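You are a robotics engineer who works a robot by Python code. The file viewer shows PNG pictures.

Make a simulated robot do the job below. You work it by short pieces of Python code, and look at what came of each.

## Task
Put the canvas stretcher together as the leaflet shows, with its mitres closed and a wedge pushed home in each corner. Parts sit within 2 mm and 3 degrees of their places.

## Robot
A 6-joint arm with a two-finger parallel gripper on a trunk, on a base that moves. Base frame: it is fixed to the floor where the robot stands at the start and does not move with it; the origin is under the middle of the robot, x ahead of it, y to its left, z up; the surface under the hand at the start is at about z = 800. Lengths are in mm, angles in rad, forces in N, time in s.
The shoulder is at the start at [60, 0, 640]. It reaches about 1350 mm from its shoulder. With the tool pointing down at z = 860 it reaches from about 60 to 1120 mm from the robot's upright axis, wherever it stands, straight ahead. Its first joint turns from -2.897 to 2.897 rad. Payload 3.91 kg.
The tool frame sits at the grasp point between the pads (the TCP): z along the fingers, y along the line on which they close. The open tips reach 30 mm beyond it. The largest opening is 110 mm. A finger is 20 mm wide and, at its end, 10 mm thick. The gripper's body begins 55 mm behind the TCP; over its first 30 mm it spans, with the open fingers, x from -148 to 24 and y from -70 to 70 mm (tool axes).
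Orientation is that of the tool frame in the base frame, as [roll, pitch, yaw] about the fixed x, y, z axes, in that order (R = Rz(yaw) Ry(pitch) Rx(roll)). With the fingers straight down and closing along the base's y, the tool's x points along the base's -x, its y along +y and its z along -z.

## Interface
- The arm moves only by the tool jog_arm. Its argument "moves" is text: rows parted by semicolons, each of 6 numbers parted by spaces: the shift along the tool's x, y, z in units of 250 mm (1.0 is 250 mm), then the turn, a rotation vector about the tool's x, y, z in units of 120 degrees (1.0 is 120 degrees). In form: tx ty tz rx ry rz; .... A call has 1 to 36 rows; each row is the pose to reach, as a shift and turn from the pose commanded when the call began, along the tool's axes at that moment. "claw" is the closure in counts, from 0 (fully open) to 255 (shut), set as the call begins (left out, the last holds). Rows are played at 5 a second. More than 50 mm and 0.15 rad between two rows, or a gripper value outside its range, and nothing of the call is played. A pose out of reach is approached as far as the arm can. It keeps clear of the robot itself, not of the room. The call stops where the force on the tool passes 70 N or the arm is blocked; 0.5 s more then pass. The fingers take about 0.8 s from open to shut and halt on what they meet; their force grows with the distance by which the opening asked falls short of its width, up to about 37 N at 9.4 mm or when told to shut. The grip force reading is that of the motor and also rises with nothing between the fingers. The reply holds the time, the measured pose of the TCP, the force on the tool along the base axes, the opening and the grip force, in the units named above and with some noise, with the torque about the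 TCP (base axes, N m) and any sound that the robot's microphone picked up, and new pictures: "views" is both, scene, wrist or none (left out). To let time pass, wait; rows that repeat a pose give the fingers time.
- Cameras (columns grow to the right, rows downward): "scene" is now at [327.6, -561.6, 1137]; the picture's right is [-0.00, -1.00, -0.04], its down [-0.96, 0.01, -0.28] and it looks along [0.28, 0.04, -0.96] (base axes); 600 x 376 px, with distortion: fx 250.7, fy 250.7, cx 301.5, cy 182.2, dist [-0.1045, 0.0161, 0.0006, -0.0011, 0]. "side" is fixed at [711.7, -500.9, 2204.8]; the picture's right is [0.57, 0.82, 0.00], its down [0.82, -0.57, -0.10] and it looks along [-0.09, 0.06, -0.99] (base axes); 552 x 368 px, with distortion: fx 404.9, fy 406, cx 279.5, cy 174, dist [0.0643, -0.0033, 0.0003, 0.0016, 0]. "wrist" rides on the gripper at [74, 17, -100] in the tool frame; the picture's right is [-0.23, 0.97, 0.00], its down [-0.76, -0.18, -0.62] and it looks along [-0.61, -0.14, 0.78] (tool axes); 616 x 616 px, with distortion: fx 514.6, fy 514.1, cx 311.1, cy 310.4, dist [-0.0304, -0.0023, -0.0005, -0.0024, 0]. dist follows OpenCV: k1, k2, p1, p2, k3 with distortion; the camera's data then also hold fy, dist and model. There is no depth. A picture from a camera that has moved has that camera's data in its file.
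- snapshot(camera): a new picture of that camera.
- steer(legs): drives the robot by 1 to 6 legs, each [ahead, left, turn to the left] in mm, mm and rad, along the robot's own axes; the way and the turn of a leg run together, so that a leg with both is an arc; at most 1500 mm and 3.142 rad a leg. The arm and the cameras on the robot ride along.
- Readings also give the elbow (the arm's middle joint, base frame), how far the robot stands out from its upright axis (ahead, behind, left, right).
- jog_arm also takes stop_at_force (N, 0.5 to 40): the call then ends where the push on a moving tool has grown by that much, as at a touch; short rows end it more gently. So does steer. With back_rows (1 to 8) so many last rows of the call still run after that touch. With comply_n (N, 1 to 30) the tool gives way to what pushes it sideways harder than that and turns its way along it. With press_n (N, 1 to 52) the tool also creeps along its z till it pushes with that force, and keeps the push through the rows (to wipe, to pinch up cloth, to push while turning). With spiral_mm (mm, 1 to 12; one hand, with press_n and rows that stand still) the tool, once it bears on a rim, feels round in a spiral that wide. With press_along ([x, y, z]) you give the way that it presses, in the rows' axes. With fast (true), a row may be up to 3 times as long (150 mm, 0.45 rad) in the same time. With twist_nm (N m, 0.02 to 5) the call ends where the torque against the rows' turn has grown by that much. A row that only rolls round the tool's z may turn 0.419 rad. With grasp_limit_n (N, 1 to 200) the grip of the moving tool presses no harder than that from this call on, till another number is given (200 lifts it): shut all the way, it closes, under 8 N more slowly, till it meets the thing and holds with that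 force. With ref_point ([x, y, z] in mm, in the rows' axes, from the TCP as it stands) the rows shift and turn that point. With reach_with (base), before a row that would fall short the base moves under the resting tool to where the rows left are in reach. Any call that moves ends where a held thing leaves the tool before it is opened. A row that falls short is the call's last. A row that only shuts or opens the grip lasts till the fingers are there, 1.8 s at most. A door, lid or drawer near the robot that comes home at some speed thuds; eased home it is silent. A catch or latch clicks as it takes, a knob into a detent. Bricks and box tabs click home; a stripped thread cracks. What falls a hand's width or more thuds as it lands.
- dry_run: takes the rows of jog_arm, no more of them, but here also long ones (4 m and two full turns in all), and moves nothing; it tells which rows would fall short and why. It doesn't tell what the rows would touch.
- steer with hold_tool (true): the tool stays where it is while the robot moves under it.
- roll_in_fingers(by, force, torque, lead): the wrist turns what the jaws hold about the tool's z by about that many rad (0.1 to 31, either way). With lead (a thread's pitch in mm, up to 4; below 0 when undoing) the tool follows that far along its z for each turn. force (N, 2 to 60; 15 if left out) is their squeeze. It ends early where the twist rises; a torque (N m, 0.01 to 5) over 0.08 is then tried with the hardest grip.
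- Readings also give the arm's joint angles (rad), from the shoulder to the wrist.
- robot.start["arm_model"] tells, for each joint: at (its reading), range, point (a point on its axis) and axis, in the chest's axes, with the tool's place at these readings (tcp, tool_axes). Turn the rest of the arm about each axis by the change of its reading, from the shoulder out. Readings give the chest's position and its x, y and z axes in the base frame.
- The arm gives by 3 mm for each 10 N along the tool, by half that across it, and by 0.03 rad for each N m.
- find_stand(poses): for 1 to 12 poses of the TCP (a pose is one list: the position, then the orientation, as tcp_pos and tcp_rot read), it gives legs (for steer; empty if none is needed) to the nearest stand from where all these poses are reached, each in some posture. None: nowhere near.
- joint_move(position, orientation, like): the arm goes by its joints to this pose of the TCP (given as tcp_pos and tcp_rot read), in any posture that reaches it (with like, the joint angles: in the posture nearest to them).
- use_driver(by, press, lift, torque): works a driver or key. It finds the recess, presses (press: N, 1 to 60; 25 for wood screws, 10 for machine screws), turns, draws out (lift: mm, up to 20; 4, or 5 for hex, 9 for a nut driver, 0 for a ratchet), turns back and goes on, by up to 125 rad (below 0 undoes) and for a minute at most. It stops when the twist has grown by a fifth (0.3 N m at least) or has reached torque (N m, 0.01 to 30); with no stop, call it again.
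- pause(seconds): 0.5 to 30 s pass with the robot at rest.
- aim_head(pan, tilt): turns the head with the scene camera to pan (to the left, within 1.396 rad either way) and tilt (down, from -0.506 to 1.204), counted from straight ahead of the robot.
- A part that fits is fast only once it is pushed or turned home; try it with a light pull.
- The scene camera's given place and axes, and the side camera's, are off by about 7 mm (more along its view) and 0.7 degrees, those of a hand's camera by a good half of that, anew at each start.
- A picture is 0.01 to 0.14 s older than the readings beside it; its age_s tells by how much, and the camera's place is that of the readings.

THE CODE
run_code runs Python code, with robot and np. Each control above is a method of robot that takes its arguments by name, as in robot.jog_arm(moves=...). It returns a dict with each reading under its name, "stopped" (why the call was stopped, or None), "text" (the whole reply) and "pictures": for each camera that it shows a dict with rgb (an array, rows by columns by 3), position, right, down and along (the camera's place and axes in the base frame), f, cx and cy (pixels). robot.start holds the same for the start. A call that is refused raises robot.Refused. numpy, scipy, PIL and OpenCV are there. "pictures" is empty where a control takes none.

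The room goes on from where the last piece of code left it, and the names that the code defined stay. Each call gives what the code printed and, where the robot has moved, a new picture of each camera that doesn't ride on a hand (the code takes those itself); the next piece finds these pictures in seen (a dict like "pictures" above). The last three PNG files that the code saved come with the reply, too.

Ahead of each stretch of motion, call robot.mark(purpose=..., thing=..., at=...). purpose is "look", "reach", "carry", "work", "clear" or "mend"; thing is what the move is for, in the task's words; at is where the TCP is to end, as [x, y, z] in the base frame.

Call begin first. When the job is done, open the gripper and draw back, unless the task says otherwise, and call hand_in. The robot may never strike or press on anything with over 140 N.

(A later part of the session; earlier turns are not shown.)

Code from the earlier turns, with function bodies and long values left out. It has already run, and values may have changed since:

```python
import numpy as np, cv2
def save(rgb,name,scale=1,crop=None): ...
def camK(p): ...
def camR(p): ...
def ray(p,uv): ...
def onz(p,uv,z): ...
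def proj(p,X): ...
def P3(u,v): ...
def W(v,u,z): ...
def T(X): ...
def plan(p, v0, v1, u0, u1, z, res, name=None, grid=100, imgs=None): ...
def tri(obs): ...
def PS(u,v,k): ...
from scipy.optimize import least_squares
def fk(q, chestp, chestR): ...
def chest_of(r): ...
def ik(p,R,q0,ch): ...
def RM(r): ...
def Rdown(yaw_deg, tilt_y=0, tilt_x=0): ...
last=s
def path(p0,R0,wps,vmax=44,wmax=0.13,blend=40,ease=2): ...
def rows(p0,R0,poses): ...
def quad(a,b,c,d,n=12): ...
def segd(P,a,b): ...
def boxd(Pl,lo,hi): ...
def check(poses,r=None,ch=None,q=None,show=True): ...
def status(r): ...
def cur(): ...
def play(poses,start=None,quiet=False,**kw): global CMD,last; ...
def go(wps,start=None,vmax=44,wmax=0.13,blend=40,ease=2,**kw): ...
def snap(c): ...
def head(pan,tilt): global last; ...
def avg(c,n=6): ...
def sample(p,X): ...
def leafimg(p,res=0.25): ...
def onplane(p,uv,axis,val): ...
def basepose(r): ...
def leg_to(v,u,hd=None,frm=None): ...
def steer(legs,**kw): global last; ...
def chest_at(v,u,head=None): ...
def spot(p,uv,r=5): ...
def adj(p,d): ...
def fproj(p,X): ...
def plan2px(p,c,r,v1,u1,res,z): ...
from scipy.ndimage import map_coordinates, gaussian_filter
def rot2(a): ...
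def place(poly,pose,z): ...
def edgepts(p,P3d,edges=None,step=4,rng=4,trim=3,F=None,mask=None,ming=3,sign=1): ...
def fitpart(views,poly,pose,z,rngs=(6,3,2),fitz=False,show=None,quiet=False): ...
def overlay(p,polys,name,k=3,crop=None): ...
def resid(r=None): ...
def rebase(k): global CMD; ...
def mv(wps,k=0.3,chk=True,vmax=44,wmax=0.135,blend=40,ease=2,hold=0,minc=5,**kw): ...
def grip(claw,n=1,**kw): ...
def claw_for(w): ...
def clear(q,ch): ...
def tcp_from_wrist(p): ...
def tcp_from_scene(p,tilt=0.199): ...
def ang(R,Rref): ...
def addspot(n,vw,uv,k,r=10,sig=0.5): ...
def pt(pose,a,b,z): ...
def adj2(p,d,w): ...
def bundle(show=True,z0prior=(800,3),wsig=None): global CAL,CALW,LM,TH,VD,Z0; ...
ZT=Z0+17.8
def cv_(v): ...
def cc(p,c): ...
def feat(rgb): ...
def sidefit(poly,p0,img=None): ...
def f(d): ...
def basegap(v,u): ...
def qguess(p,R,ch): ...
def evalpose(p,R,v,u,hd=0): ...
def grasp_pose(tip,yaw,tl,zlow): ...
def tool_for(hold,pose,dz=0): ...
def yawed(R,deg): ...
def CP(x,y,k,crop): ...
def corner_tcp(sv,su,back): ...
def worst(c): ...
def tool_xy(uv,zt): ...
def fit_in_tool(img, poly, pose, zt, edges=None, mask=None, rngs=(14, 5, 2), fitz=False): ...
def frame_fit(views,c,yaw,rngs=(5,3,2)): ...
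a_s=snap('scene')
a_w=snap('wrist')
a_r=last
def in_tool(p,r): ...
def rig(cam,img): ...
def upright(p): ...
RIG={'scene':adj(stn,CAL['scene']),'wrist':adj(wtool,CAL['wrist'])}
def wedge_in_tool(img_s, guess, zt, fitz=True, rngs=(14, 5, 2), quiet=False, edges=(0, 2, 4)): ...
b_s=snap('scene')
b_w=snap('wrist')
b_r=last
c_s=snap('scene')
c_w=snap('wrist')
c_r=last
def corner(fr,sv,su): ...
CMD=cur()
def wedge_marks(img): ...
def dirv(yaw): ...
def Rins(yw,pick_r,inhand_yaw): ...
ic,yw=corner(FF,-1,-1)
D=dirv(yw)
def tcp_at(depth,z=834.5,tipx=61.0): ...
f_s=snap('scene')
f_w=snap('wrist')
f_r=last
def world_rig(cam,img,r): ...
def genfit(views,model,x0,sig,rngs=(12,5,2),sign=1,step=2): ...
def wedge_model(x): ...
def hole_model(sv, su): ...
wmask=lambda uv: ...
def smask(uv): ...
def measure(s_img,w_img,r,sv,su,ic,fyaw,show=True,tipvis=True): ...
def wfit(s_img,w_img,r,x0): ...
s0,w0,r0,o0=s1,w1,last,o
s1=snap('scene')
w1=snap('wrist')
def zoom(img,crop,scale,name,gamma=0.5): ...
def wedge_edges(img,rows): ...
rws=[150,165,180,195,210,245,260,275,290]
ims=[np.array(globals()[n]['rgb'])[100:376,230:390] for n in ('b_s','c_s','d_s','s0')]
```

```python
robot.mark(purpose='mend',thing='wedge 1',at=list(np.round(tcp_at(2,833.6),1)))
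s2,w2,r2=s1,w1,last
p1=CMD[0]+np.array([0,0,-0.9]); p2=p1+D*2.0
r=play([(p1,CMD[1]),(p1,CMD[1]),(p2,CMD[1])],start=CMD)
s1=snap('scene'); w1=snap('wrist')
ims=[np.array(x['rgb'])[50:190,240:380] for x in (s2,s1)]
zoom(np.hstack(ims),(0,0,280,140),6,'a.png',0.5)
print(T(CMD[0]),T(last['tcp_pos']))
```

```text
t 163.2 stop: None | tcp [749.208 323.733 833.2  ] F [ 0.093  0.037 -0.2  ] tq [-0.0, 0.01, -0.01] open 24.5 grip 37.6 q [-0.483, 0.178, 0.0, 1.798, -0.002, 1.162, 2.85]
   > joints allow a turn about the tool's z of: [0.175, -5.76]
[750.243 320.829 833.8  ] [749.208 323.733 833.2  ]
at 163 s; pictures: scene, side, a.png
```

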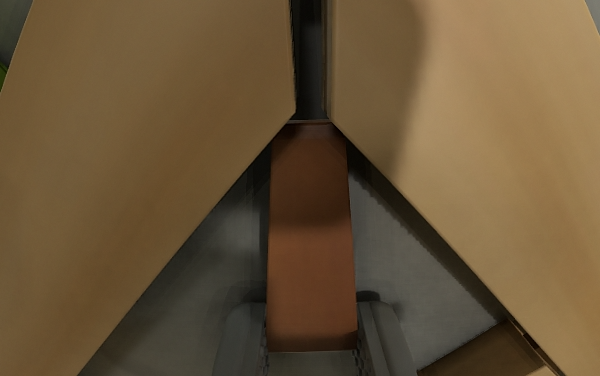

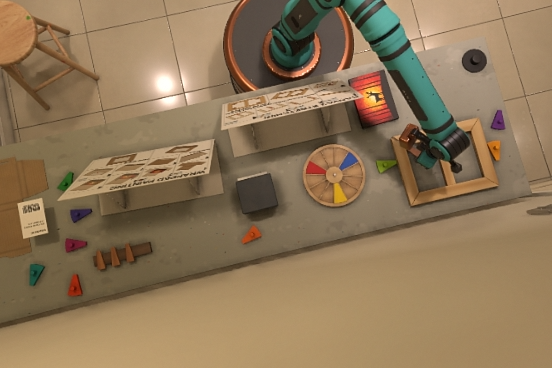

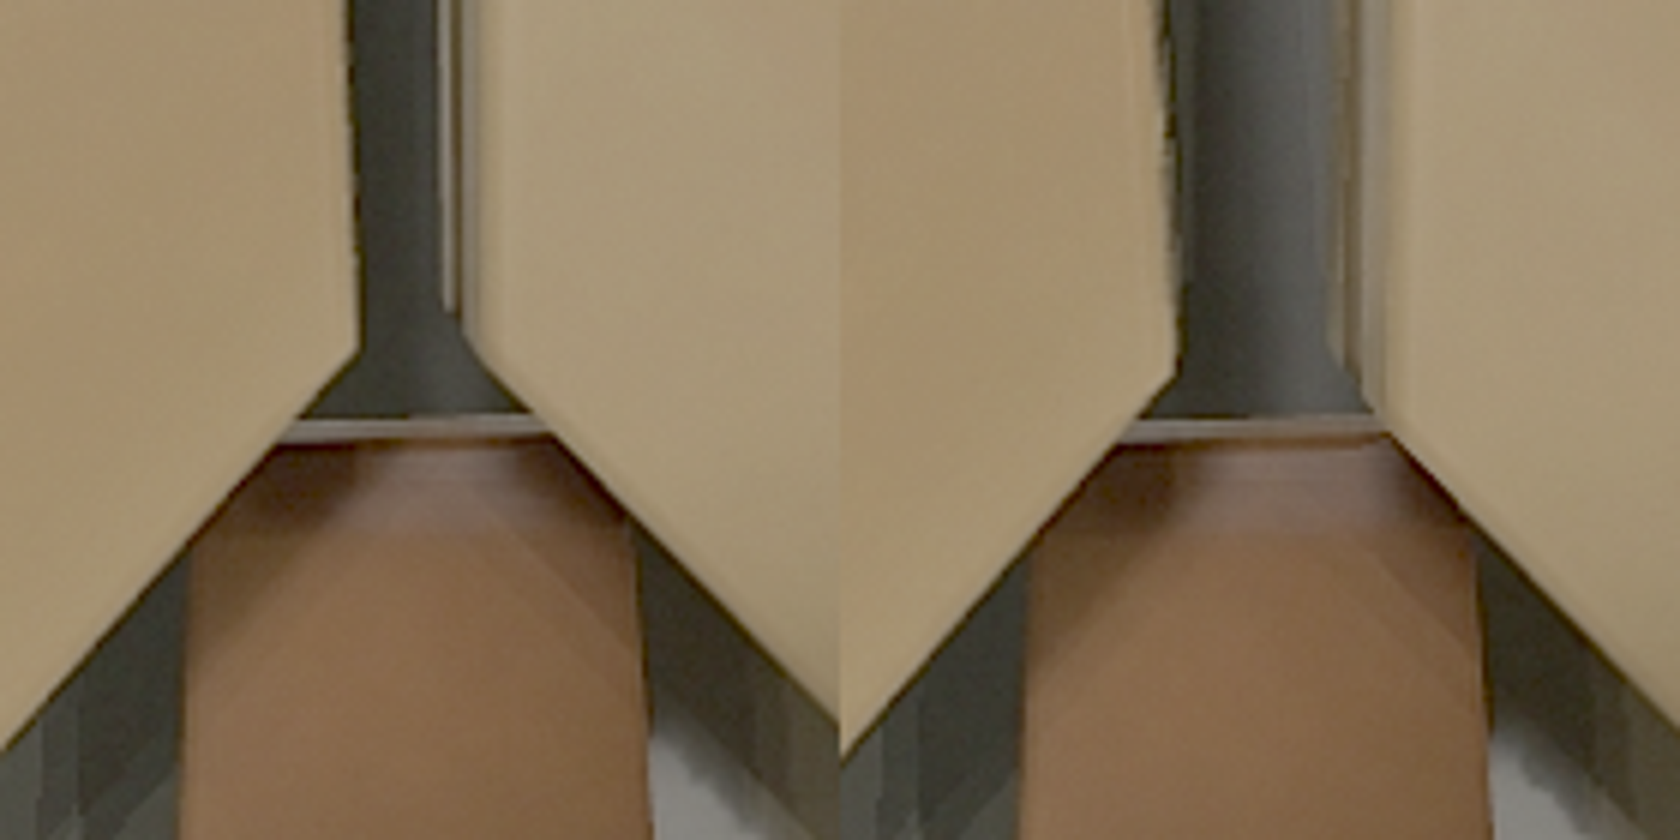

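```python
def toolpt(uv,z,cam='scene'):
    p=RIG[cam]; K=np.array([[p['f'],0,p['cx']],[0,p['fy'],p['cy']],[0,0,1]])
    n=cv2.undistortPoints(np.array(uv,float).reshape(-1,1,2),K,np.array(p['dist'],float)).reshape(-1,2)
    d=n[:,:1]*p['right']+n[:,1:]*p['down']+p['along']
    return p['position']+d*((z-p['position'][2])/d[:,2])[:,None]
def zz(x,y,ox=240,oy=40,k=7): return (ox+(x+0.5)/k-0.5,oy+(y+0.5)/k-0.5)
print('shoulders',toolpt([zz(222,692),zz(737,685)],22.0))
for z in (22.5,23,23.5): print('tip top',z,toolpt([zz(293,597),zz(657,582)],z))
for z in (26,26.7,27.4): print('tip bottom',z,toolpt([zz(305,562),zz(650,553)],z))
zoom(f_s,(220,0,400,150),9,'a.png',0.5)
zoom(w1,(230,190,390,390),6,'b.png',0.6)
```

```text
shoulders [[-58.513   7.037  22.   ]
 [-58.628  -5.753  22.   ]]
tip top 22.5 [[-60.762   5.234  22.5  ]
 [-61.093  -3.721  22.5  ]]
tip top 23 [[-60.673   5.271  23.   ]
 [-61.008  -3.787  23.   ]]
tip top 23.5 [[-60.584   5.308  23.5  ]
 [-60.923  -3.853  23.5  ]]
tip bottom 26 [[-61.064   5.146  26.   ]
 [-61.265  -3.969  26.   ]]
tip bottom 26.7 [[-60.954   5.193  26.7  ]
 [-61.158  -4.059  26.7  ]]
tip bottom 27.4 [[-60.844   5.24   27.4  ]
 [-61.051  -4.148  27.4  ]]
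at 163 s; pictures: a.png, b.png
```

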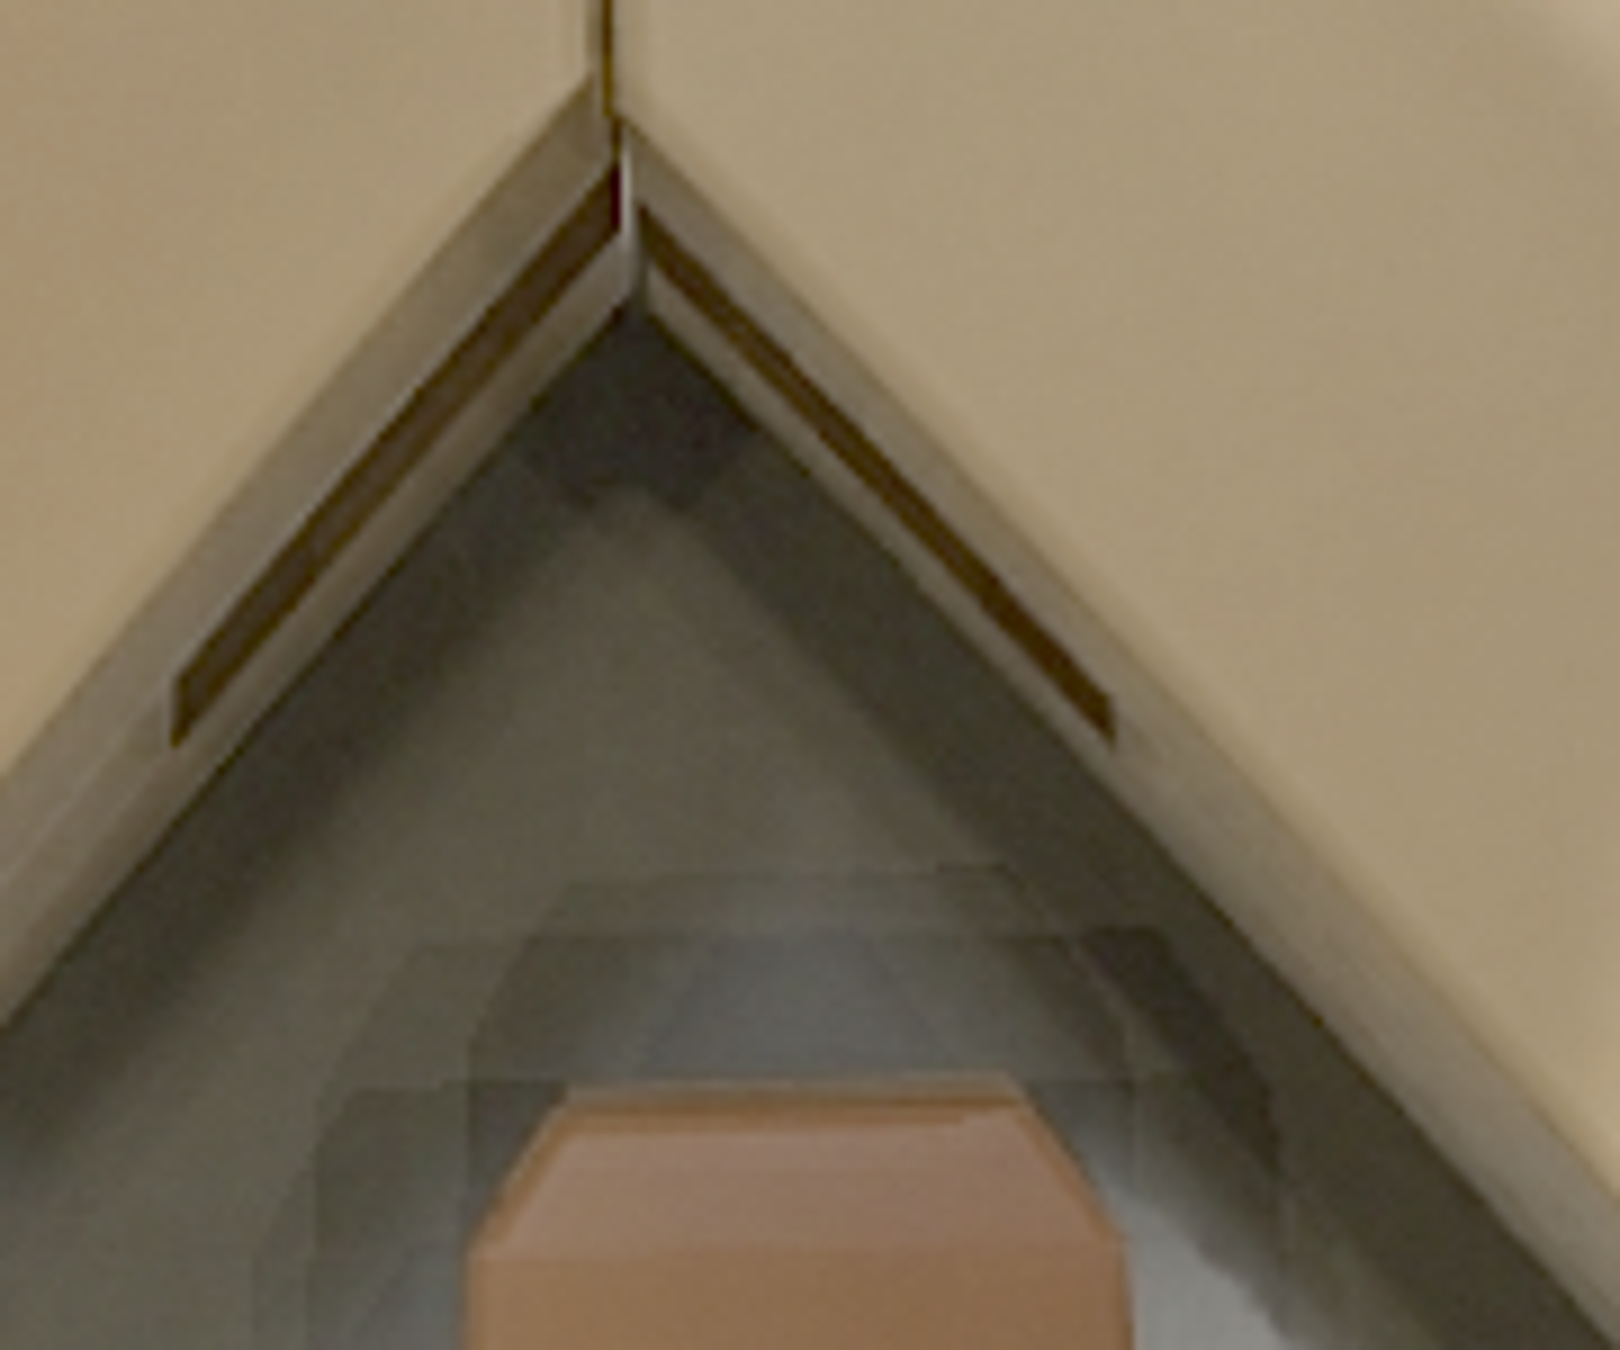

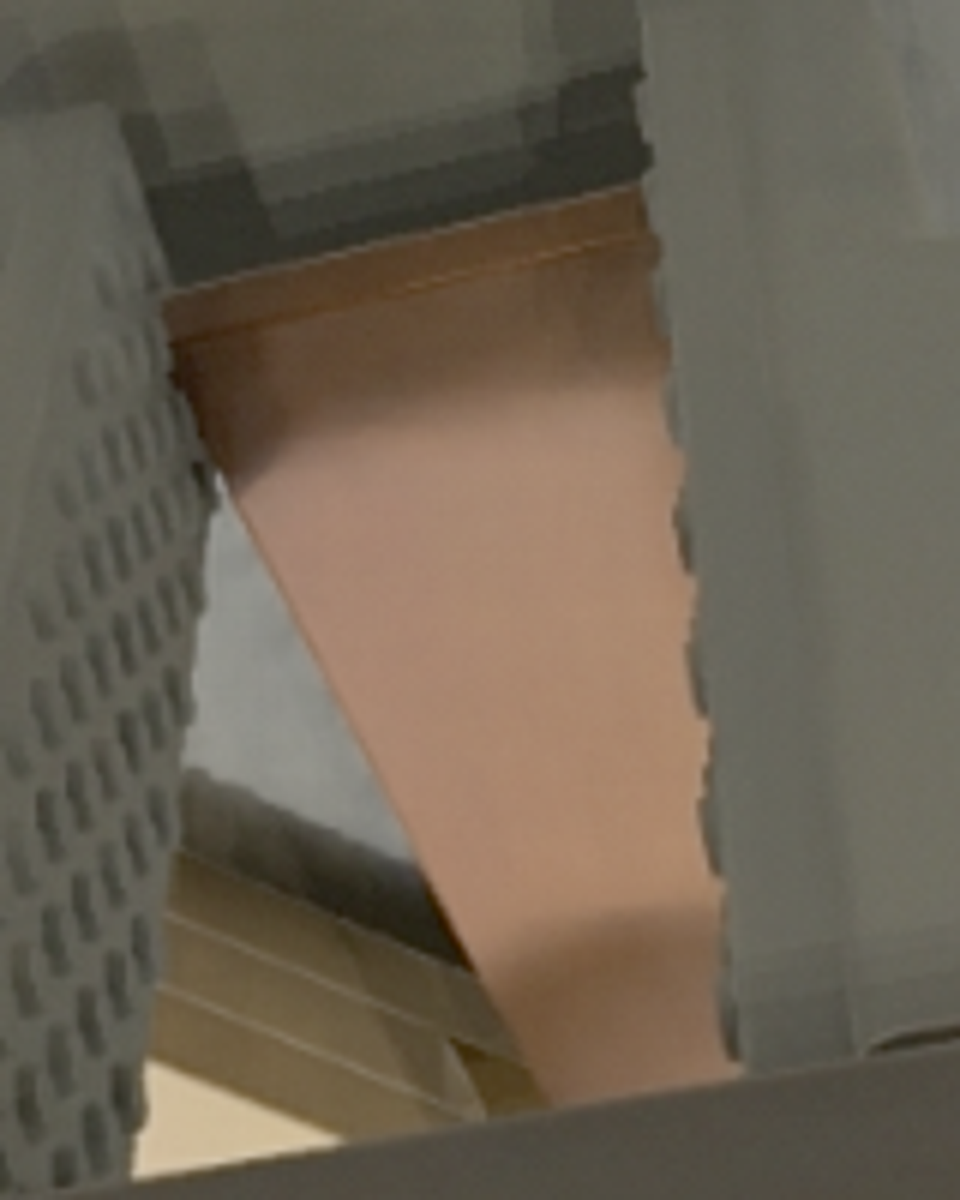

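```python
def lum(img): 
    a=img['rgb'].astype(float); return a@np.array([0.299,0.587,0.114])
def line_pts(img,pa,pb,n=25,rng=5,sign=-1):
    F=lum(img); pa=np.array(pa,float); pb=np.array(pb,float); t=(pb-pa)/np.linalg.norm(pb-pa); nn=np.array([-t[1],t[0]]); out=[]
    for s in np.linspace(0,1,n):
        c=pa+(pb-pa)*s; ss=np.arange(-rng,rng+.01,.25)
        pr=np.mean([map_coordinates(F,[c[1]+ss*nn[1]+k*t[1],c[0]+ss*nn[0]+k*t[0]],order=1) for k in (-1,0,1)],0)
        g=sign*(pr[4:]-pr[:-4]); sm=ss[2:-2]; j=np.argmax(g); m=(abs(sm-sm[j])<1.6); w=np.clip(g[m]-0.4*g[j],0,None)
        out.append(c+nn*(w*sm[m]).sum()/w.sum())
    return np.array(out)
sh=toolpt([zz(222,692),zz(737,685)],22.0)[:,:2]; tp=toolpt([zz(293,597),zz(657,582)],23)[:,:2]
for nm,img,rr in (('try1',s2,r2),('try2',s1,last)):
    zb=rr['tcp_pos'][2]-817.5
    for side,(pa,pb,sg),i in (('L',((245,171),(284,126),-1),0),('R',((335,126),(378,168),-1),1)):
        P=toolpt(line_pts(img,pa,pb,sign=sg),zb)[:,:2]; c=P.mean(0); d=np.linalg.svd(P-c)[2][0]; n=np.array([-d[1],d[0]]); n*=np.sign(-n[0])
        print(nm,side,'rms %.3f'%np.std((P-c)@n),'ang %.1f'%np.degrees(np.arctan2(n[1],-n[0])),'tip vertex past face %.2f shoulder %.2f'%((tp[i]-c)@n,(sh[i]-c)@n))
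for i in range(6):
    q=robot.snapshot(camera='scene'); print(q.get('tcp_pos'),q.get('time_s'),q['pictures']['scene']['position'])
```

```text
try1 L rms 0.006 ang 47.0 tip vertex past face -0.17 shoulder -0.35
try1 R rms 0.008 ang -43.7 tip vertex past face -0.13 shoulder -0.49
try2 L rms 0.005 ang 47.7 tip vertex past face -0.24 shoulder -0.39
try2 R rms 0.008 ang -44.0 tip vertex past face -0.10 shoulder -0.45
None None [751.7  -2.7 863.8]
None None [751.7  -2.7 863.8]
None None [751.7  -2.7 863.8]
None None [751.7  -2.7 863.8]
None None [751.7  -2.7 863.8]
None None [751.7  -2.7 863.8]
at 163 s; pictures: none, as the robot has not moved
```

```python
s3,w3,r3=s1,w1,last
robot.mark(purpose='mend',thing='wedge 1',at=list(np.round(CMD[0]+D*10+np.array([0,0,12]),1)))
C3=CMD
pA=CMD[0]-D*1.5+np.array([0,0,3]); pB=pA+np.array([0,0,12.5]); pC=pB+D*11.5+np.array([0,0,-0.7])
r=mv([(pA,CMD[1]),(pB,CMD[1]),(pC,CMD[1])],k=0,chk=False,vmax=8,blend=2,ease=1)
s4=snap('scene'); w4=snap('wrist'); r4=last
ps=[(pC+np.array([0,0,-0.4*i]),CMD[1]) for i in range(1,16)]
r=play(ps,start=CMD,stop_at_force=1.2)
print(r['text'][:400])
s5=snap('scene'); w5=snap('wrist'); r5=last
for nm in ('s3','s4','s5'):
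    e=wedge_edges(globals()[nm],rws); print(nm,'w',np.round(e[:,1]-e[:,0],1),'c',np.round(e.mean(1),1))
save(s5['rgb'],'a.png',2); save(w5['rgb'],'b.png',1.5)
```

```text
t 164.6 stop: None | tcp [743.678 317.34  848.1  ] F [ 0.985  0.499 -0.2  ] tq [0.0, 0.0, 0.01] open 24.5 grip 37.0 q [-0.478, 0.157, 0.0, 1.798, -0.002, 1.185, 2.845]
   > joints allow a turn about the tool's z of: [0.175, -5.76]
   off by [ 0.426  3.661 -0.5  ] [ 1.414 -0.024  2.174]
t 167.5 stop: stopped in row 12: the force on the tool changed by as much as was asked; the commanded pose now lies on the row's line, as far along as the tool got | tcp [742.746 315.893 844.5  ] F [ 0.39  -0.168 -0.1  ] tq [-0.0, -0.02, -0.01] open 24.5 grip 37.2 q [-0.478, 0.159, 0.0, 1.803, -0.002, 1.178, 2.845]
   > joints allow a turn about the tool's z of: [0.175, -5.76]
   > stopped in row 12: the force on the tool changed by as much as was asked; the commanded pose now lies on the row's line, as far along as the tool got
time_s: 167.5
tcp_pos: [806.9, 19.3, 844.5]
tcp_rot: [3.14, 0.003, 0.391]
wrist_force: [0.3, -0.3, -0.1]
wrist_torque: [-0.01, -0.02, -0.01]
opening: 24.5
grip_force: 37.2
joint angles: [-0.478, 0.159, 0.0, 1.803, -0.002, 1.178, 2.845]
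elbow: [285.0, -30.9, 1218.9]
joints allow a turn about the tool's z of: [0.175, -5.76]
robot x, y, heading: [82.9, -17.4, -0.386]
stands out: [742.0, 305.0, 371.0,
s3 w [74.6 76.5 77.9 79.6 81.  84.5 86.1 87.3 88.9] c [308.4 308.6 308.8 309.1 309.3 310.  310.2 310.5 310.7]
s4 w [74.2 75.7 77.  79.9 81.2 84.6 86.  87.5 89. ] c [308.3 308.5 308.7 309.2 309.4 310.  310.2 310.6 310.7]
s5 w [74.5 76.2 77.7 80.1 81.8 84.8 86.3 87.5 89. ] c [308.1 308.4 308.8 309.  309.1 310.  310.1 310.5 310.7]
at 167 s; pictures: scene, side, a.png, b.png
```

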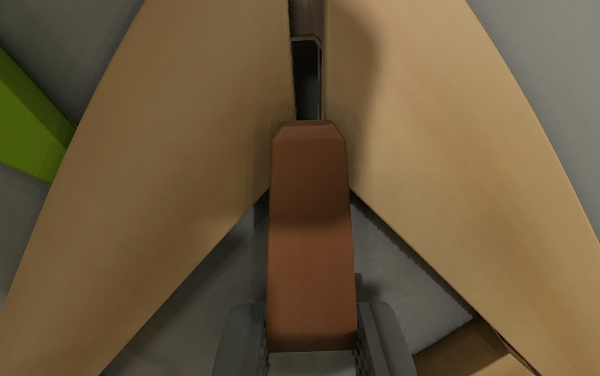

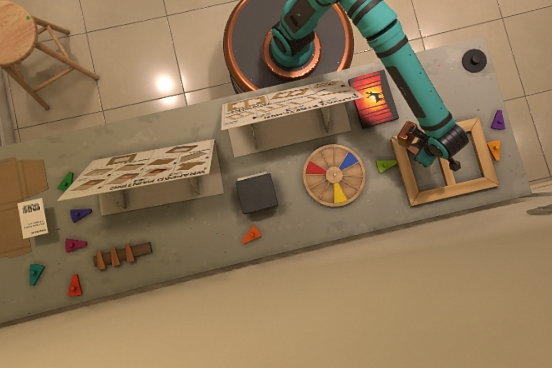

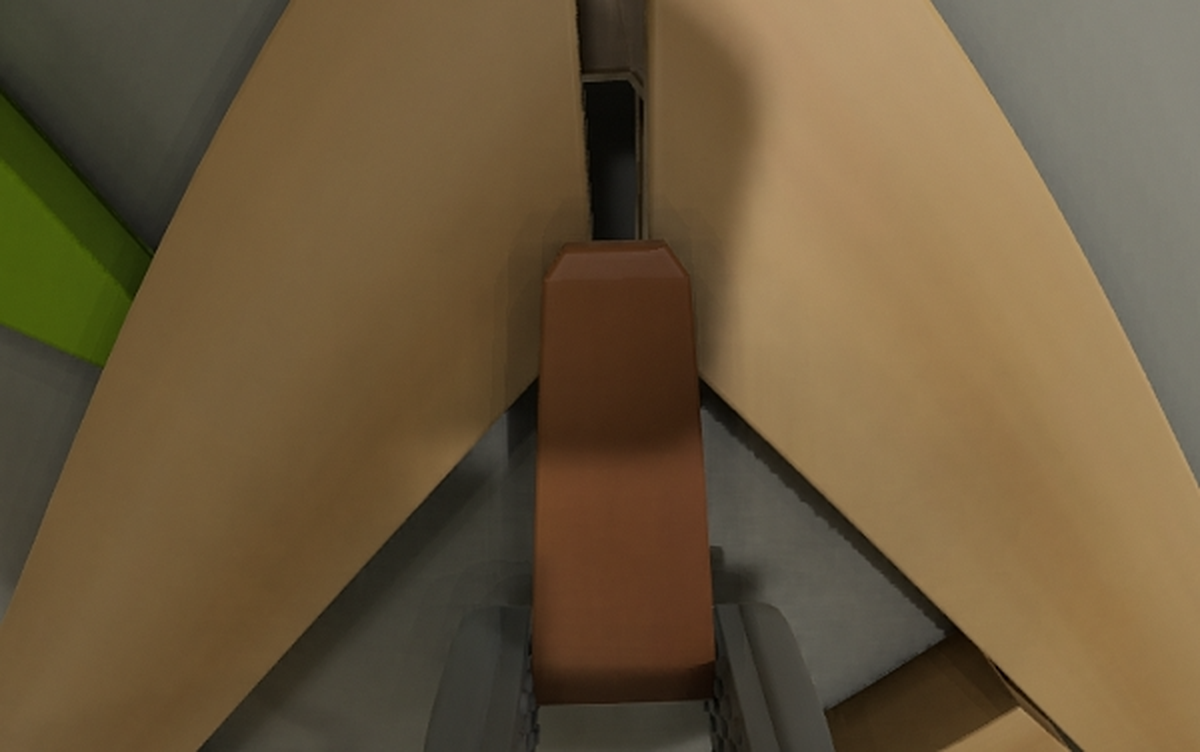

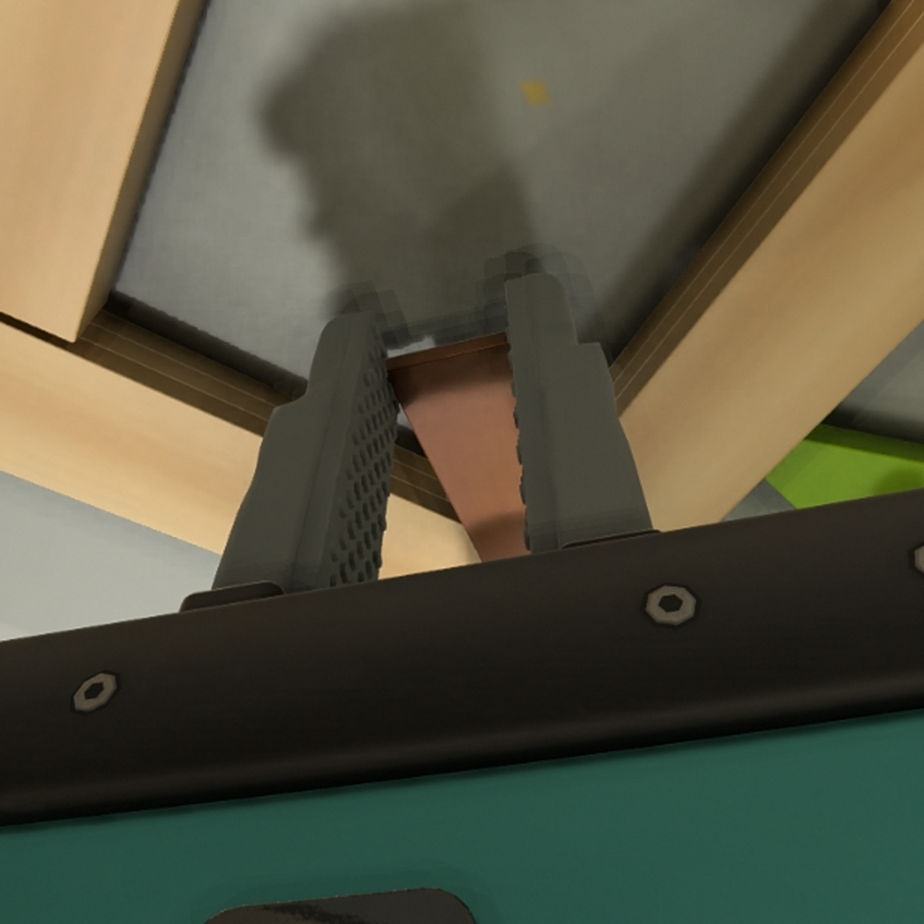

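```python
print(T(CMD[0]))
CMD=(pC+np.array([0,0,-4.0]),CMD[1])
pp=(CMD[0]+np.array([0,0,-0.8]),CMD[1])
r=play([pp]*4,start=CMD); print([l for l in r['text'].split('\n') if 'force' in l])
s6=snap('scene'); w6=snap('wrist'); r6=last
for nm in ('s4','s5','s6'):
    e=wedge_edges(globals()[nm],rws); print(nm,'w',np.round(e[:,1]-e[:,0],1),'c',np.round(e.mean(1),1))
ims=[np.array(x['rgb'])[100:376,230:390] for x in (s4,s5,s6)]
zoom(np.hstack(ims),(0,0,480,276),4,'a.png',0.6)
```

```text
[743.252 313.678 842.6  ]
t 168.3 stop: None | tcp [742.895 316.06  844.1  ] F [0.113 0.798 0.3  ] tq [-0.02, 0.03, -0.02] open 24.5 grip 36.9 q [-0.478, 0.159, 0.0, 1.803, -0.002, 1.178, 2.845]
   > mean force: [-0.23, -0.32, 0.24]
   > joints allow a turn about the tool's z of: [0.175, -5.76]
['wrist_force: [0.4, 0.7, 0.3]', 'mean force: [-0.23, -0.32, 0.24]', 'grip_force: 36.9']
s4 w [74.2 75.7 77.  79.9 81.2 84.6 86.  87.5 89. ] c [308.3 308.5 308.7 309.2 309.4 310.  310.2 310.6 310.7]
s5 w [74.5 76.2 77.7 80.1 81.8 84.8 86.3 87.5 89. ] c [308.1 308.4 308.8 309.  309.1 310.  310.1 310.5 310.7]
s6 w [74.6 76.2 78.3 80.2 81.7 85.  86.3 87.5 89.1] c [308.2 308.4 308.6 309.  309.1 309.9 310.1 310.5 310.7]
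at 168 s; pictures: scene, side, a.png
```

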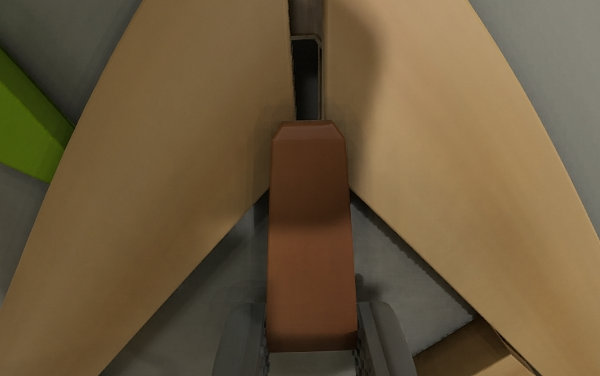

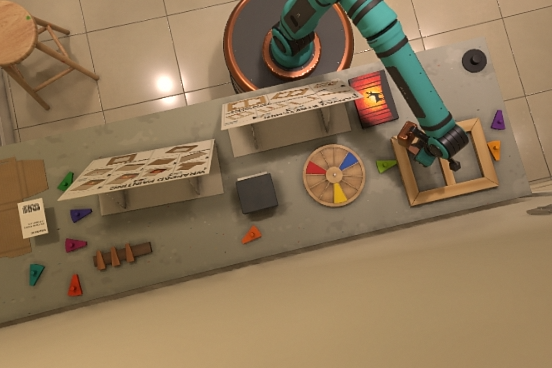

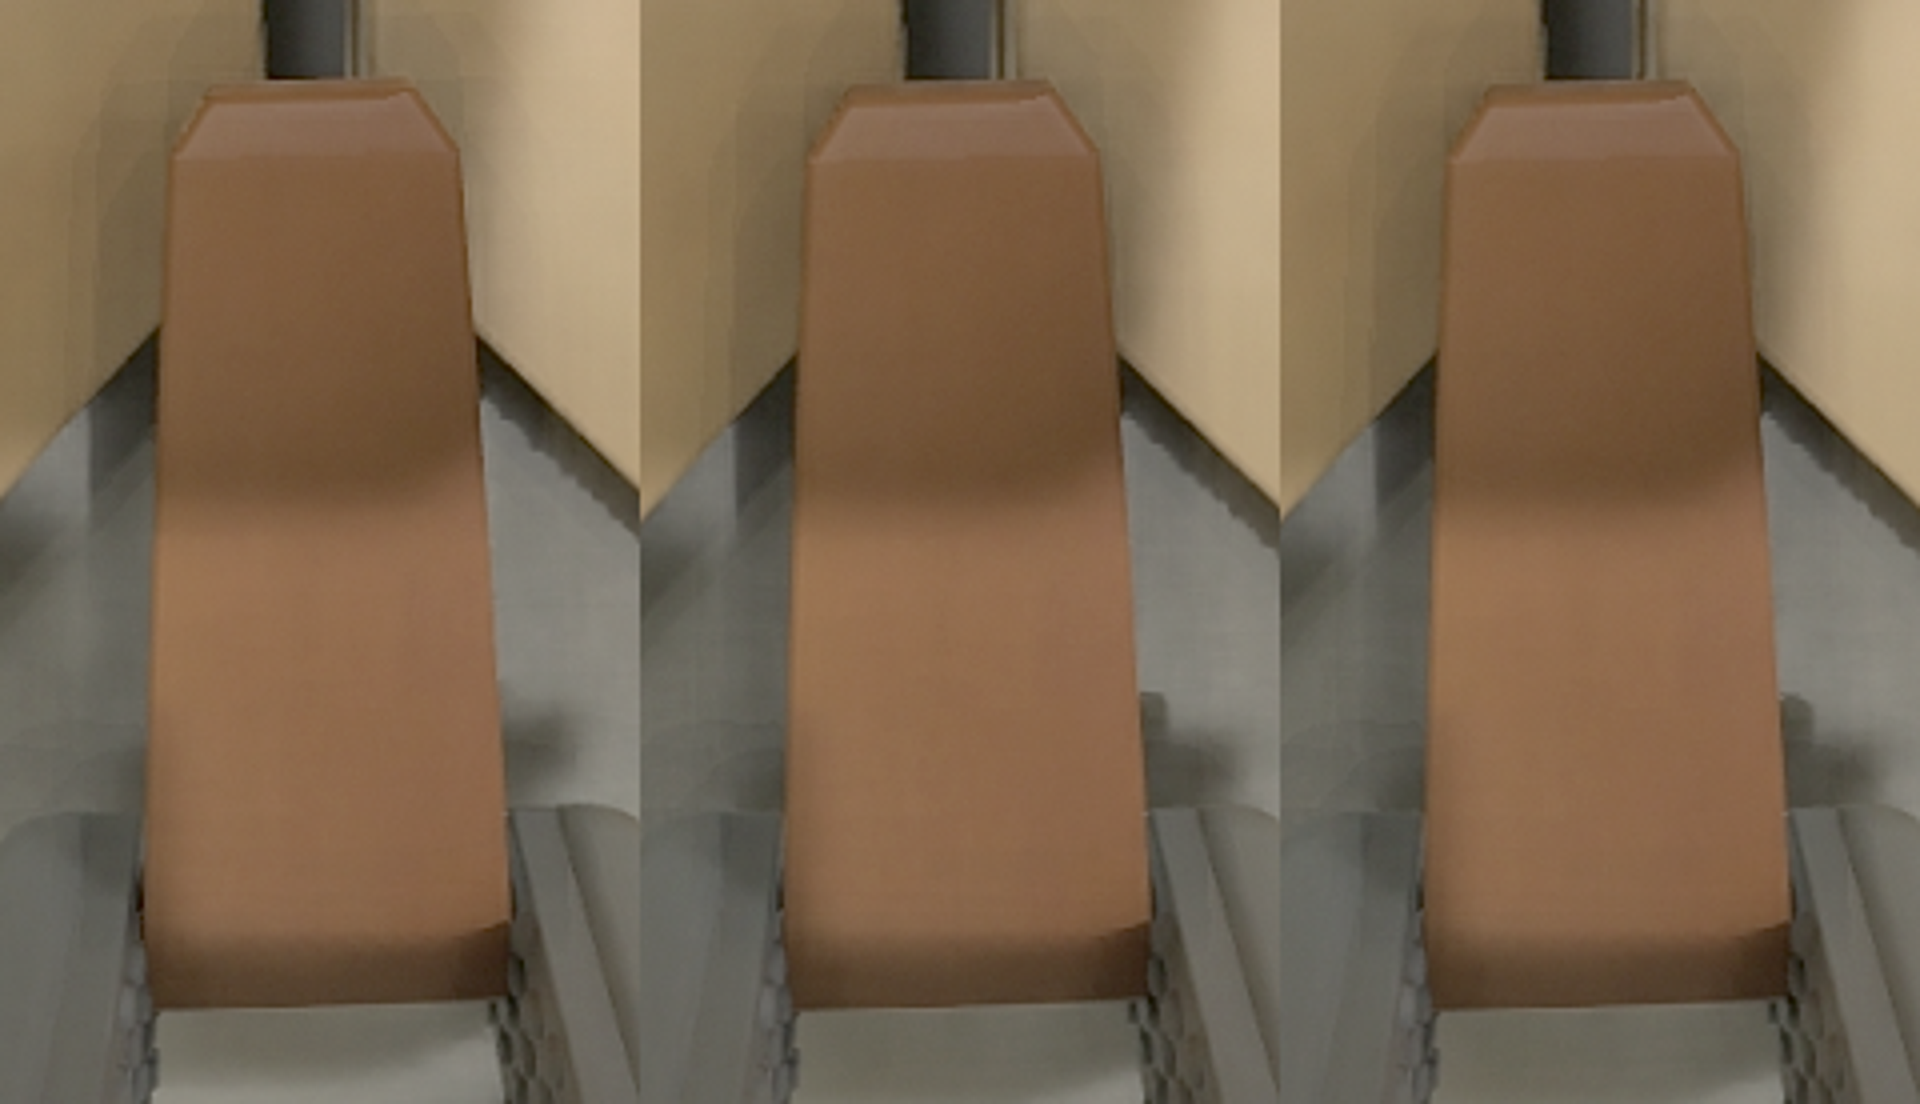

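```python
def tl(cam,img):
    return rig(cam,img)
def bars_tool(s_img,w_img,r,x0,usew=True,show=None,wid=38.0,tipmask=True):
    # fit in a level frame centred on the TCP; two bars (offset,angle), height at the corner, small tilt corrections
    S=world_rig('scene',s_img,r); Wc=world_rig('wrist',w_img,r)
    c=np.array(x0[:2]); yw_=x0[2]
    def model(x):
        # x: off_L, ang_L, off_R, ang_R, z, tilt along, tilt across
        out=[]
        for sg,off,ang in ((1,x[0],x[1]),(-1,x[2],x[3])):
            n=rot2(yw_+sg*45+ang)@np.array([1,0]); d=rot2(yw_+sg*135+ang)@np.array([1,0]); o=c+n*off
            pts=np.array([o+d*9,o+d*(150 if x0[3]*sg>0 else 90),o+d*(150 if x0[3]*sg>0 else 90)+n*wid,o-d*25+n*wid])
            dd=(pts-c)@rot2(yw_)
            out.append(np.array([W(a,b,x[4]+x[5]*e/1000+x[6]*f/1000) for (a,b),(e,f) in zip(pts,dd)]))
        return out
    def nowedge(uv): return smask(uv) and not(258<uv[0]<364 and uv[1]>112)
    def wnowedge(uv): return wmask(uv) and not(255<uv[0]<355 and uv[1]>215)
    x=np.array([x0[4],0,x0[5],0,ZT,0,0.]); xp=x.copy(); sig=np.array([10,3,10,3,5,2,2])
    views=[(S,nowedge)]+([(Wc,wnowedge)] if usew else [])
    for rng in (14,6,3,2):
        M=model(x); E=[[edgepts(p,P,[0,2],rng=rng,mask=mk,sign=1,step=2,trim=2) for P in M] for p,mk in views]
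        def f(x):
            M=model(x); res=[(x-xp)/sig*0.5]
            for (p,mk),ee in zip(views,E):
                for P,e in zip(M,ee):
                    if e:
                        X=np.array([P[i]*(1-t)+P[(i+1)%4]*t for i,t,_,_ in e]); res.append(((fproj(p,X)-np.array([k[2] for k in e]))*np.array([k[3] for k in e])).sum(1))
            return np.concatenate(res)
        sol=least_squares(f,x,loss='cauchy',f_scale=0.5); x=sol.x
    h=r['tcp_pos'][2]-x[4]
    print('  bars',np.round(x,2).tolist(),'TCP over bar top %.2f'%h,[[np.bincount([k[0] for k in e],minlength=3)[[0,2]].tolist() for e in ee] for ee in E],'res %.2f'%np.median(abs(sol.fun)))
    if show: overlay(S,model(x),'a.png',2); overlay(Wc,model(x),'b.png',2,(0,0,616,420))
    return x,h
X0=[707.0,282.0,yw,1,0,0]
for nm,si,wi,rr,offs in (('f',f_s,f_w,f_r,(1,0)),('0',s0,w0,r0,(0,0)),('try1',s2,w2,r2,(2.5,1)),('try2',s3,w3,r3,(3.5,2.5)),('4',s4,w4,r4,(3.5,2.5)),('5',s5,w5,r5,(3.5,2.5)),('6',s6,w6,r6,(3.5,2.5))):
    print(nm,rr['tcp_pos'][2]); bars_tool(si,wi,rr,X0[:4]+list(offs),show=(nm=='6')); bars_tool(si,wi,rr,X0[:4]+list(offs),usew=False)
```

```text
f 835.2
  bars [1.01, -0.26, -0.05, 0.26, 818.12, 19.91, 6.32] TCP over bar top 17.08 [[[59, 0], [39, 0]], [[33, 1], [5, 2]]] res 0.05
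  bars [1.04, -0.14, -0.02, 0.11, 817.95, -0.0, 0.0] TCP over bar top 17.25 [[[57, 0], [39, 0]]] res 0.04
0 833.5
  bars [-0.22, -0.01, -0.47, 0.2, 818.14, 17.44, 8.38] TCP over bar top 15.36 [[[48, 0], [39, 0]], [[34, 5], [7, 4]]] res 0.08
  bars [-0.21, 0.01, -0.46, 0.14, 817.98, 0.0, -0.0] TCP over bar top 15.52 [[[47, 0], [39, 0]]] res 0.08
try1 834.4
  bars [3.06, 0.5, 1.91, -0.4, 817.69, 4.06, 4.68] TCP over bar top 16.71 [[[44, 7], [39, 0]], [[34, 11], [10, 10]]] res 0.06
  bars [3.07, 0.5, 1.91, -0.37, 817.94, -0.01, 0.15] TCP over bar top 16.46 [[[44, 7], [39, 2]]] res 0.03
try2 833.2
  bars [4.59, 1.17, 4.4, -0.67, 816.84, 6.36, 4.81] TCP over bar top 16.36 [[[42, 6], [39, 0]], [[35, 12], [11, 11]]] res 0.07
  bars [4.61, 1.17, 4.4, -0.63, 817.13, -0.02, 0.33] TCP over bar top 16.07 [[[41, 6], [39, 1]]] res 0.04
4 848.1
  bars [4.2, 1.22, 2.79, -0.65, 817.38, 2.35, 0.22] TCP over bar top 30.72 [[[53, 61], [37, 44]], [[39, 31], [0, 17]]] res 0.09
  bars [4.21, 1.21, 2.81, -0.67, 817.39, 0.04, 0.01] TCP over bar top 30.71 [[[52, 61], [37, 44]]] res 0.03
5 844.5
  bars [5.4, 1.17, 3.79, -0.88, 817.74, 5.61, 3.5] TCP over bar top 26.76 [[[48, 50], [38, 36]], [[38, 27], [14, 18]]] res 0.15
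  bars [5.46, 1.2, 3.68, -0.66, 817.89, -0.0, 0.15] TCP over bar top 26.61 [[[47, 50], [38, 35]]] res 0.03
6 844.1
  bars [5.33, 1.16, 3.75, -0.87, 817.78, 5.54, 3.44] TCP over bar top 26.32 [[[47, 48], [38, 35]], [[38, 27], [14, 17]]] res 0.15
  bars [5.39, 1.19, 3.64, -0.66, 817.92, -0.19, 0.12] TCP over bar top 26.18 [[[47, 48], [38, 34]]] res 0.03
at 168 s; pictures: a.png, b.png
```

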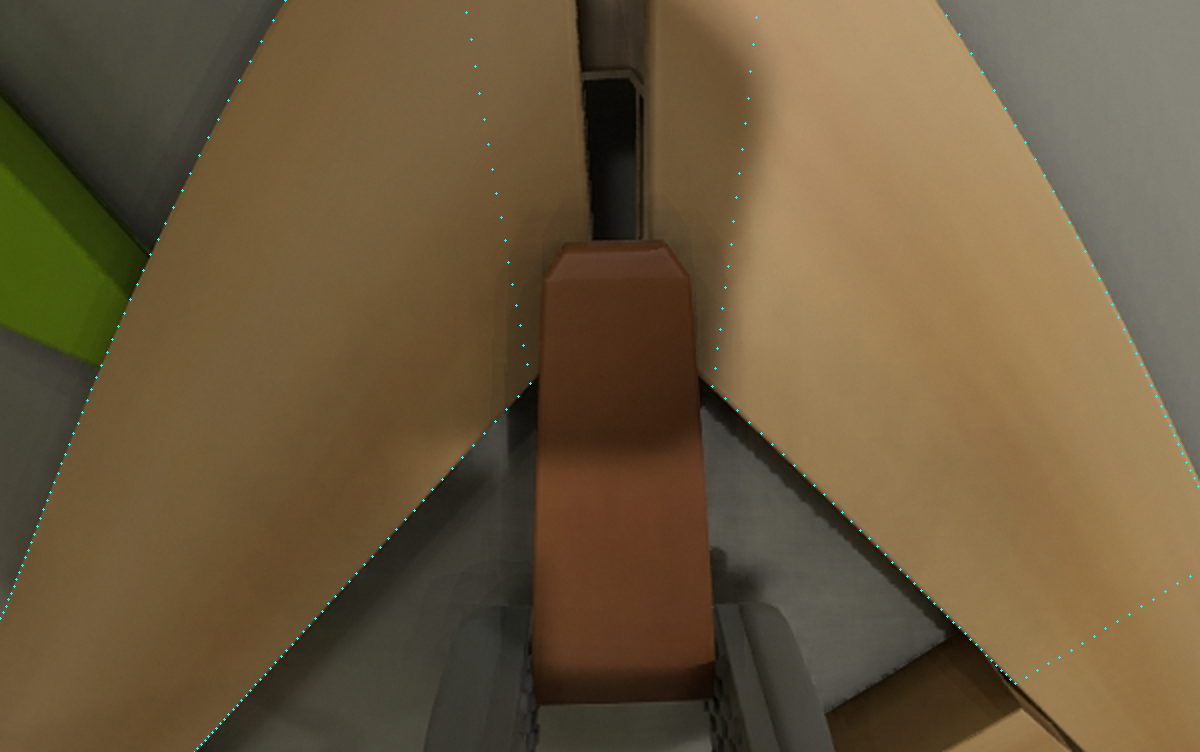

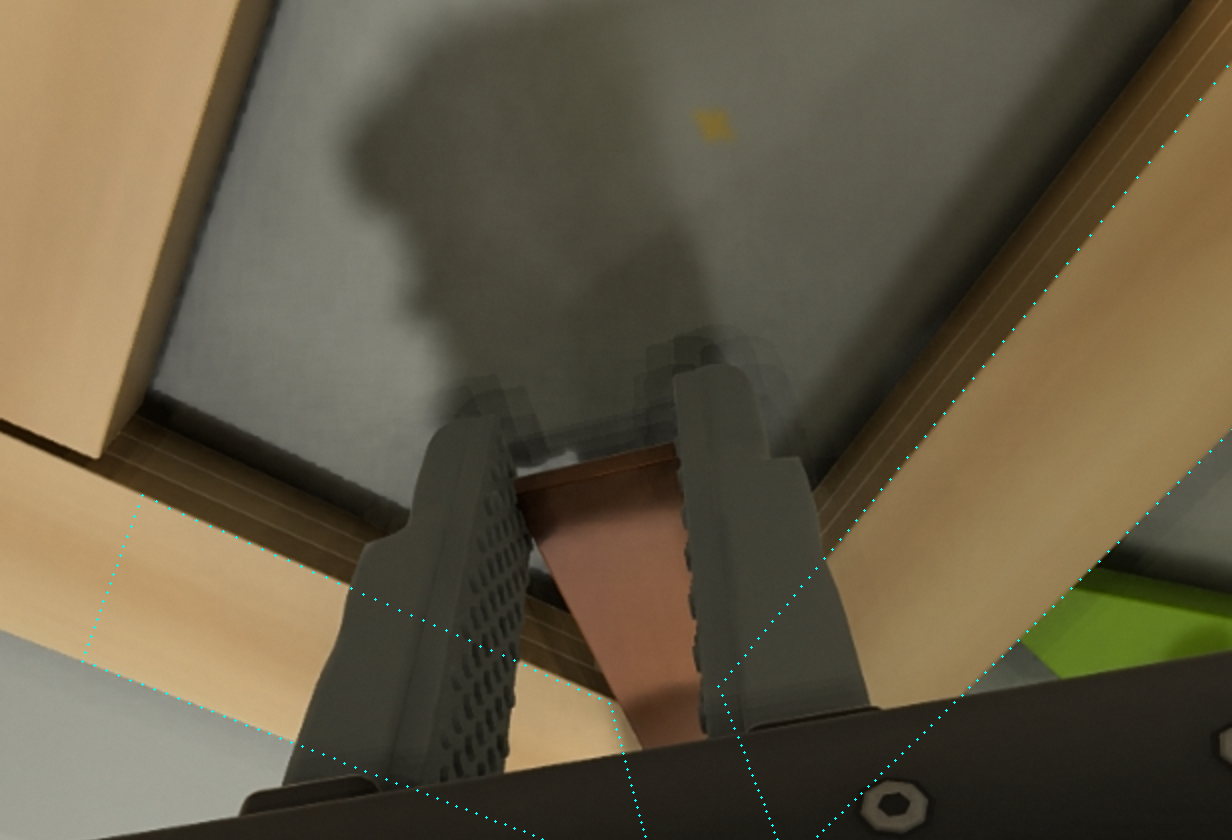

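```python
def plane_at(x,r,c,yw_,pt=(-58.6,0.6)):
    R=RM(r); p=np.array(r['tcp_pos']); z=20.
    for i in range(4):
        t=T(p+R@np.array([pt[0],pt[1],z])); dd=(t[:2]-np.array(c))@rot2(yw_)
        z+= t[2]-(x[4]+x[5]*dd[0]/1000+x[6]*dd[1]/1000)
    return z
import io,contextlib
def quiet(f,*a,**k):
    with contextlib.redirect_stdout(io.StringIO()): return f(*a,**k)
for nm,si,wi,rr,offs in (('f',f_s,f_w,f_r,(1,0)),('0',s0,w0,r0,(0,0)),('try1',s2,w2,r2,(2.5,1)),('try2',s3,w3,r3,(3.5,2.5)),('4',s4,w4,r4,(3.5,2.5)),('5',s5,w5,r5,(3.5,2.5)),('6',s6,w6,r6,(3.5,2.5))):
    o_=[]
    for uw in (True,False):
        x,h=quiet(bars_tool,si,wi,rr,X0[:4]+list(offs),usew=uw); o_.append(plane_at(x,rr,X0[:2],yw))
    R=RM(rr); print(nm,np.round(o_,2),'reading %.2f'%((np.array(rr['tcp_pos'])+R@np.array([-58.6,0.6,0]))[2]-817.5),rr['joint_angles'] if 'joint_angles' in rr else '')
print([k for k in last.keys()])
```

```text
f [17.87 17.66] reading 18.11 
0 [15.77 15.69] reading 16.18 
try1 [16.78 16.52] reading 16.96 
try2 [16.54 16.25] reading 15.88 
4 [30.88 30.89] reading 30.78 
5 [26.88 26.79] reading 27.18 
6 [26.45 26.36] reading 26.78 
['stopped', 'text', 'time_s', 'tcp_pos', 'tcp_rot', 'wrist_force', 'mean force', 'wrist_torque', 'opening', 'grip_force', 'joint angles', 'elbow', "joints allow a turn about the tool's z of", 'robot x, y, heading', 'stands out', 'chest position', 'chest axes', 'head pan, tilt', 'pictures']
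at 168 s; pictures: none, as the robot has not moved
```

```python
def prof_shift(a,b,rows=(126,146),cols=(290,326)):
    pa=np.array(a['rgb'],float)[:,cols[0]:cols[1]].mean(1); pb=np.array(b['rgb'],float)[:,cols[0]:cols[1]].mean(1)
    ys=np.arange(rows[0],rows[1],0.25); best=[]
    from scipy.interpolate import CubicSpline
    fa=CubicSpline(np.arange(376),pa); fb=CubicSpline(np.arange(376),pb)
    for s in np.arange(-4,4.01,0.02):
        A=fa(ys,1).ravel(); B=fb(ys+s,1).ravel(); best.append((A@B/np.linalg.norm(A)/np.linalg.norm(B),s))
    return np.round(max(best),2)
pp=(CMD[0]+np.array([0,0,-0.7]),CMD[1])
r=play([pp]*3,start=CMD)
s7=snap('scene'); w7=snap('wrist'); r7=last
for nm in ('s3','s4','s5','s6','s7'):
    im=globals()[nm]; e=wedge_edges(im,rws); print(nm,'w',np.round(e[:,1]-e[:,0],1),'shoulder',prof_shift(s4,im,(133,146)),'tip',prof_shift(s4,im,(121,130),(299,316)),'rear',prof_shift(s4,im,(344,358)))
for uw in (True,False):
    x,h=quiet(bars_tool,s7,w7,r7,X0[:4]+[3.5,2.5],usew=uw); print(plane_at(x,r7,X0[:2],yw))
```

```text
t 169.0 stop: None | tcp [742.988 316.097 844.   ] F [-0.093 -0.037  0.6  ] tq [-0.03, 0.07, 0.01] open 24.5 grip 36.7 q [-0.478, 0.159, 0.0, 1.803, -0.002, 1.18, 2.845]
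   > mean force: [-0.27, -0.28, 0.97]
   > joints allow a turn about the tool's z of: [0.175, -5.76]
s3 w [74.6 76.5 77.9 79.6 81.  84.5 86.1 87.3 88.9] shoulder [0.13 0.08] tip [ 0.82 -0.14] rear [ 0.99 -0.08]
s4 w [74.2 75.7 77.  79.9 81.2 84.6 86.  87.5 89. ] shoulder [1. 0.] tip [1. 0.] rear [1. 0.]
s5 w [74.5 76.2 77.7 80.1 81.8 84.8 86.3 87.5 89. ] shoulder [0.94 0.74] tip [0.85 0.28] rear [1.   0.04]
s6 w [74.6 76.2 78.3 80.2 81.7 85.  86.3 87.5 89.1] shoulder [0.94 0.74] tip [0.84 0.26] rear [1.   0.02]
s7 w [74.6 76.3 77.9 80.2 81.8 84.8 86.3 87.5 89. ] shoulder [0.95 0.82] tip [0.83 0.32] rear [1.   0.04]
26.408097382208666
26.333558879270186
at 169 s; pictures: scene, side
```

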